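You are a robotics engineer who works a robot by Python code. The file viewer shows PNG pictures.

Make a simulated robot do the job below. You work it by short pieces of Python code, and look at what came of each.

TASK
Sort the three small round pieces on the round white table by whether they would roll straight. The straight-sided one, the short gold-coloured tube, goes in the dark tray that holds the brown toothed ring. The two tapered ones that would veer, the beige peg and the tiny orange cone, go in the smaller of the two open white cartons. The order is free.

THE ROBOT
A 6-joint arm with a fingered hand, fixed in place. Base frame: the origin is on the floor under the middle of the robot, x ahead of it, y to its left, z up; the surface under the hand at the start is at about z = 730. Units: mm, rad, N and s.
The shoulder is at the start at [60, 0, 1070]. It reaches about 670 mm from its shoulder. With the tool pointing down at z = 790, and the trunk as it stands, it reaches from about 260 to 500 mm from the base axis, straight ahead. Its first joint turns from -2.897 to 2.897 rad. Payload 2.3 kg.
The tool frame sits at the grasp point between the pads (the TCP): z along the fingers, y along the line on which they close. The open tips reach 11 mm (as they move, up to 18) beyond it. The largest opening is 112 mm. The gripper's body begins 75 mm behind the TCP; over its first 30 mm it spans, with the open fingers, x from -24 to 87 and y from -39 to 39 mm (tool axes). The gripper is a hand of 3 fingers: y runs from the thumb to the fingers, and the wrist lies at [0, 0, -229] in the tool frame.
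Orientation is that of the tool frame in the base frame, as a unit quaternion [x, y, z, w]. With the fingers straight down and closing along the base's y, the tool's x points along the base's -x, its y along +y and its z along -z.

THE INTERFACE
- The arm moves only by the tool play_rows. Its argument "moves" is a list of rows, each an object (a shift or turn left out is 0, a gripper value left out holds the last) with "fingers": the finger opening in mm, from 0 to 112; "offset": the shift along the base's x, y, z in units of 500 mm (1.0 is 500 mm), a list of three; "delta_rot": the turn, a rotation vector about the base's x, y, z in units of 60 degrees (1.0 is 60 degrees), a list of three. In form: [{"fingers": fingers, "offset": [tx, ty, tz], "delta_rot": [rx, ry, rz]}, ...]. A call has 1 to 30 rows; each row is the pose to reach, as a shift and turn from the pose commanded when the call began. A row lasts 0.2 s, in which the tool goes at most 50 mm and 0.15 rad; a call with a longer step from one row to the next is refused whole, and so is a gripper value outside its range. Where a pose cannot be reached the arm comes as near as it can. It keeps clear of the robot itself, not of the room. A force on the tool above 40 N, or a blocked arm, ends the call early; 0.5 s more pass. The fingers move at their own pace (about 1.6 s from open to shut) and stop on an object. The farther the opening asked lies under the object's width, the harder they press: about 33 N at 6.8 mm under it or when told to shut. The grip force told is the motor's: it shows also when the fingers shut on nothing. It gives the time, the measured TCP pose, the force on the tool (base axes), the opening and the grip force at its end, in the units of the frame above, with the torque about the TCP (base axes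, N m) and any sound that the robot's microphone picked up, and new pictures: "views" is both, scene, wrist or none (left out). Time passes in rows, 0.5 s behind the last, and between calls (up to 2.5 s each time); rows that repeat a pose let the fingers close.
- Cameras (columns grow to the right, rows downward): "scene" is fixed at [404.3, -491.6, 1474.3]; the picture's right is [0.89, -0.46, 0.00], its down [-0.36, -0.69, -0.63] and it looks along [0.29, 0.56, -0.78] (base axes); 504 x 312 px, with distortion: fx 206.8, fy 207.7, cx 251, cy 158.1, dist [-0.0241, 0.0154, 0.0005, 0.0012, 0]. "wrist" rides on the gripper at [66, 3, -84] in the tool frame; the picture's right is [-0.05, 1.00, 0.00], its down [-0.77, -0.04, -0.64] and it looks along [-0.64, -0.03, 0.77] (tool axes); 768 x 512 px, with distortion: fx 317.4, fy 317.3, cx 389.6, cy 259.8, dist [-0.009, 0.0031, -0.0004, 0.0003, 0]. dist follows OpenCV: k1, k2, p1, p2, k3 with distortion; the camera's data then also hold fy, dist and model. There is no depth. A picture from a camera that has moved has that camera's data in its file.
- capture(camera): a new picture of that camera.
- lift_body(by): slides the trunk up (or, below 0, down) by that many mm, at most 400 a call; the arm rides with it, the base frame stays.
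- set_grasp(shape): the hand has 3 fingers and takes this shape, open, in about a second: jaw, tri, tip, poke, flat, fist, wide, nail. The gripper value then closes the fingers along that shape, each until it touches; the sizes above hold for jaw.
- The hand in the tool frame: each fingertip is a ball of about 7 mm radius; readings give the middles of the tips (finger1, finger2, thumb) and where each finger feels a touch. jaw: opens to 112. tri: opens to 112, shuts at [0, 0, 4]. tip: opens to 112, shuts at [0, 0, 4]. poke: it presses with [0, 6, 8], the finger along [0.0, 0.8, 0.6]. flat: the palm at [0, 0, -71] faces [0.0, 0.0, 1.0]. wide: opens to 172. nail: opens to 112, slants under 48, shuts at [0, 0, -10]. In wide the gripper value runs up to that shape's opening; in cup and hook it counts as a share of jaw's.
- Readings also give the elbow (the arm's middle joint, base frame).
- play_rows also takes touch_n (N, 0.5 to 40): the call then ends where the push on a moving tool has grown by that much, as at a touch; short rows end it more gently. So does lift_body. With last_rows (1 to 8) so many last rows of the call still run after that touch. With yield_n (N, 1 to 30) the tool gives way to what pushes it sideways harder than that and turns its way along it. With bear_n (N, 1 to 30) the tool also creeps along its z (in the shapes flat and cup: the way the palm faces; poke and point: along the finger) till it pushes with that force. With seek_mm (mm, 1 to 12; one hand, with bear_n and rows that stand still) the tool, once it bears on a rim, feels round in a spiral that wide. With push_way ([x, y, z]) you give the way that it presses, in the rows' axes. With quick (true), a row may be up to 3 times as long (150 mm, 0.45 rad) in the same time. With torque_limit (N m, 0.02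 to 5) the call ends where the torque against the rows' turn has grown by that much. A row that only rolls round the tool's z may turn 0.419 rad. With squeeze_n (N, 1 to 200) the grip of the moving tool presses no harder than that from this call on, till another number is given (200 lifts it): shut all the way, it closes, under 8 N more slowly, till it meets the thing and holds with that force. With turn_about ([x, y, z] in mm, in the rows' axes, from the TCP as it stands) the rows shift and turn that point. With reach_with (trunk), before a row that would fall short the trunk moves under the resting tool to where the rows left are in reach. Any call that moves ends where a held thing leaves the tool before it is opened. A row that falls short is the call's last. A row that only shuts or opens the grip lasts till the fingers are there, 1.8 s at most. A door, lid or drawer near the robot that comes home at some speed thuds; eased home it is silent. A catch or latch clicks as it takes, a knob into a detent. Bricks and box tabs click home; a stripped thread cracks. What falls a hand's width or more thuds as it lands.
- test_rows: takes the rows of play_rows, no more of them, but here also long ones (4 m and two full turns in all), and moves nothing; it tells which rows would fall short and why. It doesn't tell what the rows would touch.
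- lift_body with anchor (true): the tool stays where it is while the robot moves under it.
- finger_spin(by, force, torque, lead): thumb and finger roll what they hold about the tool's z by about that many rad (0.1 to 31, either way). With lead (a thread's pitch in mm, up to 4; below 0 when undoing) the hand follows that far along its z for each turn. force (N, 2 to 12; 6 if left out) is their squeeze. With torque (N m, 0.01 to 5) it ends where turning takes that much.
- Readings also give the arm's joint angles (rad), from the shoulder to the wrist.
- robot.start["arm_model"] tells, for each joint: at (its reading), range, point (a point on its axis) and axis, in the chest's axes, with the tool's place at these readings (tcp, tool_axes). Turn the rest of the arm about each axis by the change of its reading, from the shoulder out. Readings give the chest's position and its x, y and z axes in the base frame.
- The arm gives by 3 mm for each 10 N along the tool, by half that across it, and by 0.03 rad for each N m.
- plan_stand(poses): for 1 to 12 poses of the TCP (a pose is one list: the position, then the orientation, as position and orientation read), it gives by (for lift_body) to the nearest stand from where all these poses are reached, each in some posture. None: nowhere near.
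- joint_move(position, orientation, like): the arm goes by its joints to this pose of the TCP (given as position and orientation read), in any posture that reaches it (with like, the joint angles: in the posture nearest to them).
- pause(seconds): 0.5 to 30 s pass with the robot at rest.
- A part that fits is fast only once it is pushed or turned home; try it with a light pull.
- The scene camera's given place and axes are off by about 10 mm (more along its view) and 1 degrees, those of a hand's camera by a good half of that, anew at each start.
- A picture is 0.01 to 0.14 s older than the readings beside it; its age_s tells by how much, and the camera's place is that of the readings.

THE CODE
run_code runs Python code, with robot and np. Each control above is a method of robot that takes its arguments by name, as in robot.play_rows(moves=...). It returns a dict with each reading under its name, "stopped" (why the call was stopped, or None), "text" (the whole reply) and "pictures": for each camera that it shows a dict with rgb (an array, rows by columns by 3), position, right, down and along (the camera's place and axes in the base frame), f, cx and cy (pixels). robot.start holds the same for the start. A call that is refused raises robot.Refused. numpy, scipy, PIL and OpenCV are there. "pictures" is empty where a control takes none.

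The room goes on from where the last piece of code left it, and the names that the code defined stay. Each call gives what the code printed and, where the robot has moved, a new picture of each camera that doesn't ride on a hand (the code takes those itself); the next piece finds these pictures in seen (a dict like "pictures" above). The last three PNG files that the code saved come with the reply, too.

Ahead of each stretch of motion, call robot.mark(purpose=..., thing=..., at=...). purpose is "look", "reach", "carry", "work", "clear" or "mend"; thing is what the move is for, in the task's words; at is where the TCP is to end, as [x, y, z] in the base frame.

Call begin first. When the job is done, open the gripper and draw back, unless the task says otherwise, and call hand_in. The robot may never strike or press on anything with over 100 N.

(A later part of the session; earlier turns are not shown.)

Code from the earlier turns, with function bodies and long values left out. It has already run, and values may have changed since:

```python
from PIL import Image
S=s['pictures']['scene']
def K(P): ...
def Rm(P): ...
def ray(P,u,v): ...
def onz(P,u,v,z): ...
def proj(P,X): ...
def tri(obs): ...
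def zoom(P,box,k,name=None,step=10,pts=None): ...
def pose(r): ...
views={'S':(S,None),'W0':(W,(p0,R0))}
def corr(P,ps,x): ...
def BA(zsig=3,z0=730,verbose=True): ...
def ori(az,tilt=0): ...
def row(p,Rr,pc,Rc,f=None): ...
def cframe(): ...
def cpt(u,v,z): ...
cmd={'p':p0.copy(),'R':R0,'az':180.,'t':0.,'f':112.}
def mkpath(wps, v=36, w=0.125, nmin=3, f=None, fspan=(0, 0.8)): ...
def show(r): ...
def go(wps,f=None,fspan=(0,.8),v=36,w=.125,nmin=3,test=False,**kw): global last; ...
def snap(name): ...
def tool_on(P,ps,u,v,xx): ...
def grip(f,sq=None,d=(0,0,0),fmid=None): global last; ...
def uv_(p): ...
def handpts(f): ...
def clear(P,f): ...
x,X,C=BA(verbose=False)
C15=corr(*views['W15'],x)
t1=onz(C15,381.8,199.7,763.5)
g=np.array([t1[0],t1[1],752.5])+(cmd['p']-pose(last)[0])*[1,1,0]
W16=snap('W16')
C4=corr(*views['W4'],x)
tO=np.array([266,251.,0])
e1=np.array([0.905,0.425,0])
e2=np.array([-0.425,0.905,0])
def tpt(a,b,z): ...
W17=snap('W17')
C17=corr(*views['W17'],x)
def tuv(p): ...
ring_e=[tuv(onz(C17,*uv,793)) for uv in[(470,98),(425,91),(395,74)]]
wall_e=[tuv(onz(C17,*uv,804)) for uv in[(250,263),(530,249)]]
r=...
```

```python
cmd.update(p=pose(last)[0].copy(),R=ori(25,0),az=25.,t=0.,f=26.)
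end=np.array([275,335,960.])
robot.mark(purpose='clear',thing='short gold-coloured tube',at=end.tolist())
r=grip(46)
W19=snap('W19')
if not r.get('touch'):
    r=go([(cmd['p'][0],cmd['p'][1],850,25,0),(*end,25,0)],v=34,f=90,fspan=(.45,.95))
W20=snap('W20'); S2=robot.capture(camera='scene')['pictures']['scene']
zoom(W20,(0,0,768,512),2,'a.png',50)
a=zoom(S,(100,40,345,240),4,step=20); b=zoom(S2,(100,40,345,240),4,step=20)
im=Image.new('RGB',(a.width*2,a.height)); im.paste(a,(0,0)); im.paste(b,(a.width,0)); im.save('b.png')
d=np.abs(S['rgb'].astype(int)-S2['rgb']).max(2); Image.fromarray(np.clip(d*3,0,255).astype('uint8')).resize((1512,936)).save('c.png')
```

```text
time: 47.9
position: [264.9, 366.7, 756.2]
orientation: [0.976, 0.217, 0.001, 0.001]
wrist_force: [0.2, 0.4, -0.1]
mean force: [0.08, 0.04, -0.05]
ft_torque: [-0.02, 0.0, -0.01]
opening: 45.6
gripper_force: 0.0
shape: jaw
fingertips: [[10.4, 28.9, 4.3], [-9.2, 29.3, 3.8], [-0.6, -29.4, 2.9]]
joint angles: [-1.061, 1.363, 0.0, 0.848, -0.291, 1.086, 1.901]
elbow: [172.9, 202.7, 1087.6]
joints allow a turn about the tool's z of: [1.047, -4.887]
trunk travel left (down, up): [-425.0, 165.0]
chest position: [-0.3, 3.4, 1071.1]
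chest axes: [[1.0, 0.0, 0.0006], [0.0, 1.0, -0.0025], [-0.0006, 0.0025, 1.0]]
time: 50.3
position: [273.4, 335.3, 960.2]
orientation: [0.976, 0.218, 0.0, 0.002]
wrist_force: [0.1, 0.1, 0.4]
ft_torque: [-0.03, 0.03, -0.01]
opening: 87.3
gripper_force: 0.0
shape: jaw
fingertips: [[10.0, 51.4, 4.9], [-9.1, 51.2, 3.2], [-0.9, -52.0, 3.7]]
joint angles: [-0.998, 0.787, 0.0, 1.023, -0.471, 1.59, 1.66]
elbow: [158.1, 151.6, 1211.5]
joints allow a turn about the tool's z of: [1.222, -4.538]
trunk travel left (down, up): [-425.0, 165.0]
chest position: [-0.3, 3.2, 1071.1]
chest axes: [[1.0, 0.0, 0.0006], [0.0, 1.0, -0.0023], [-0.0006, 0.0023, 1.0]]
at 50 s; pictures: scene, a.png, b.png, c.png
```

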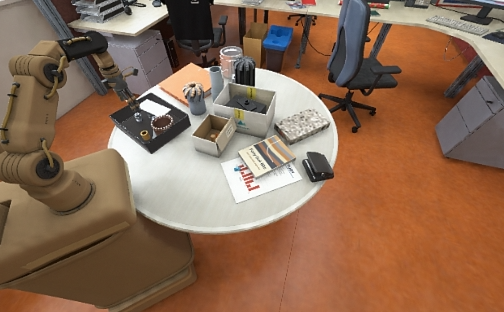

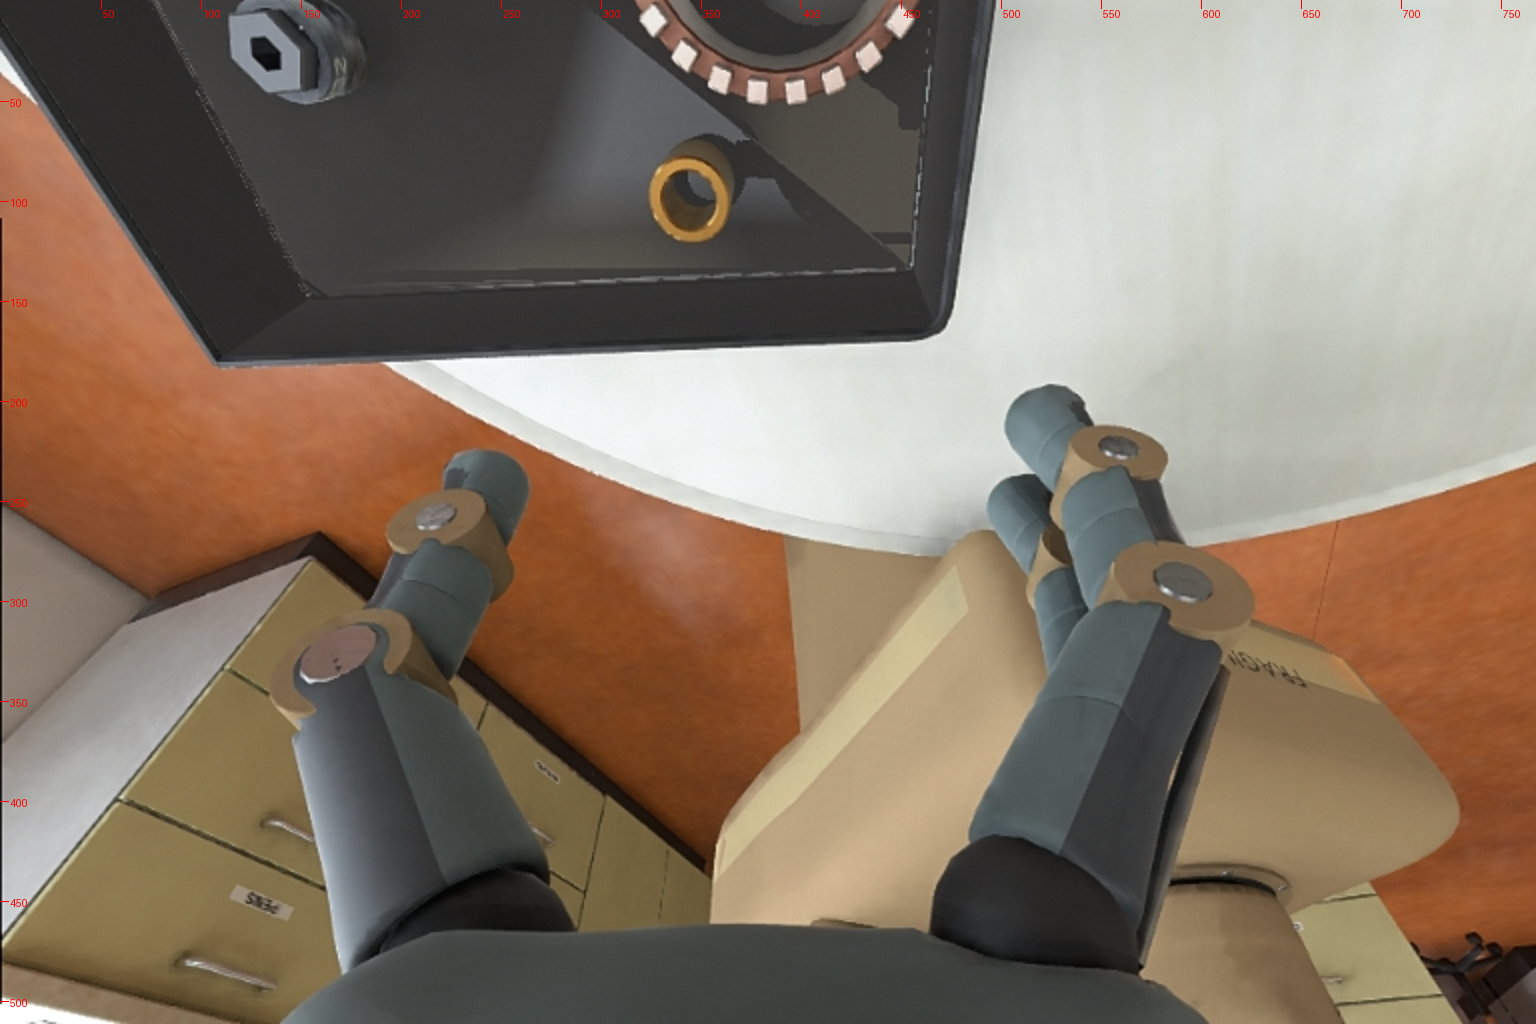

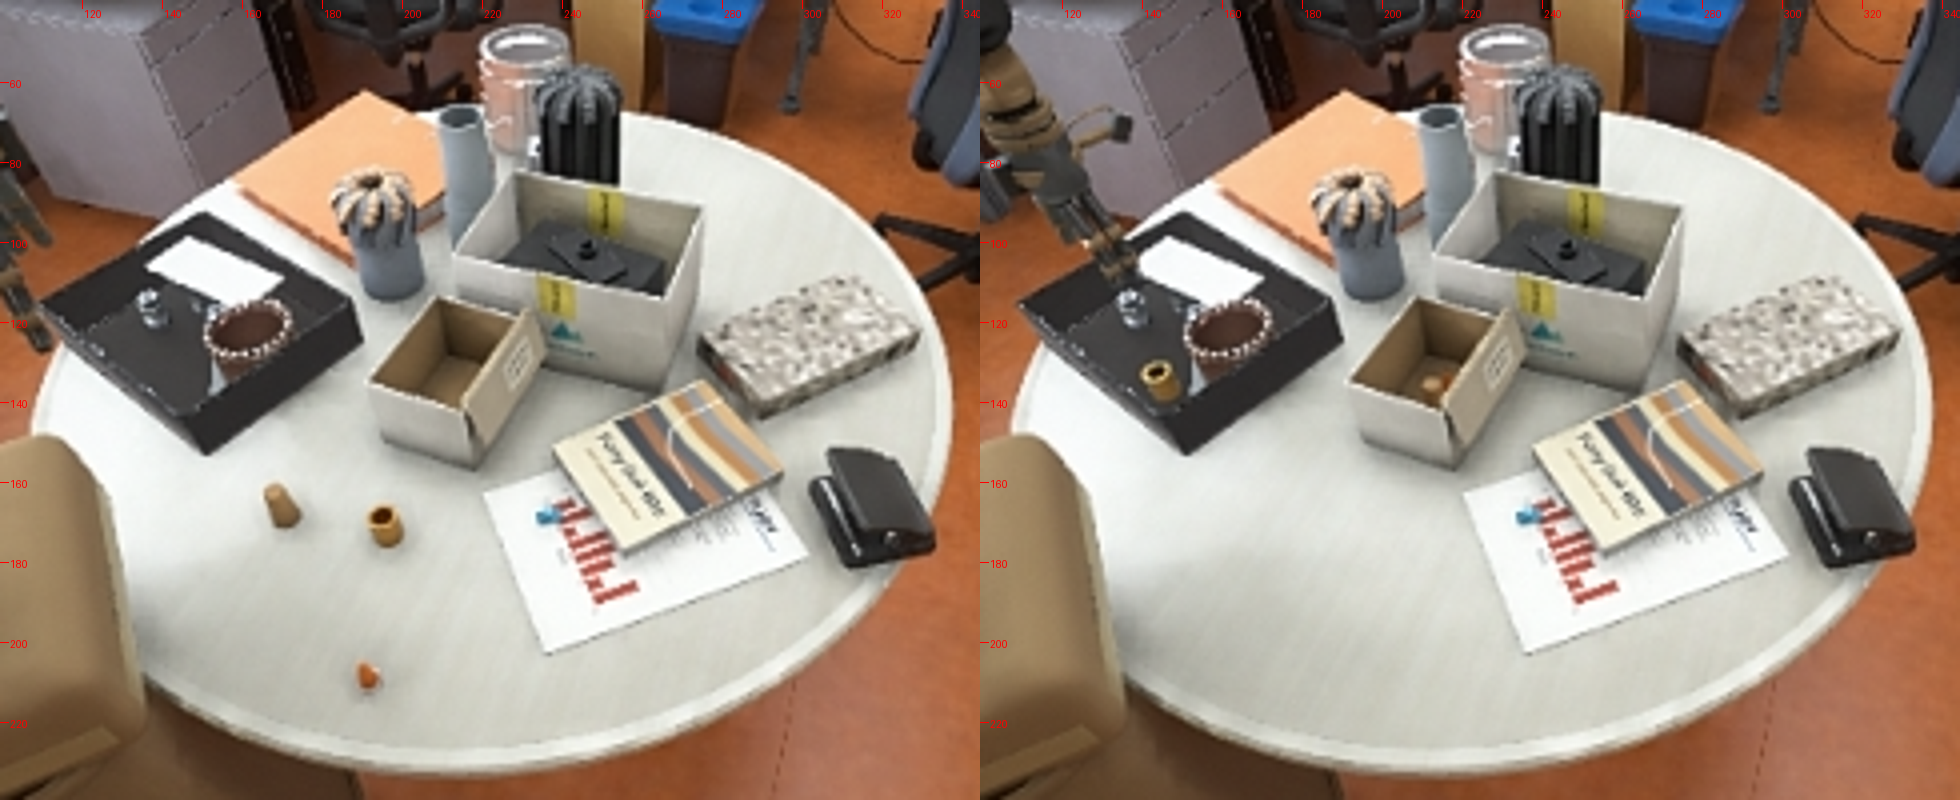

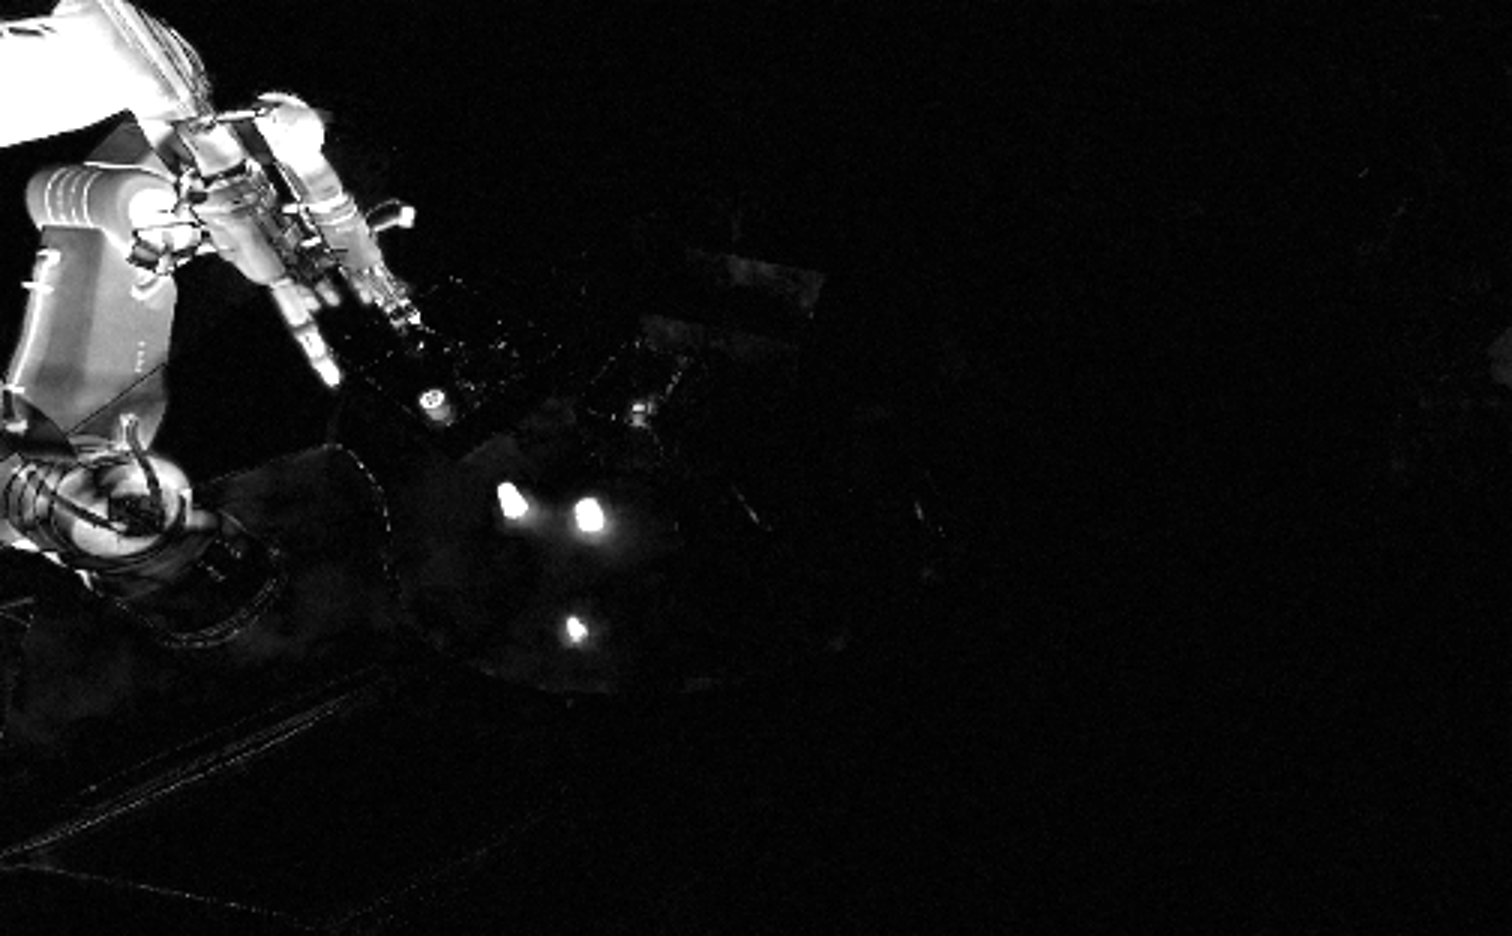

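Request:
hand_in()

```text
Handed in.
```

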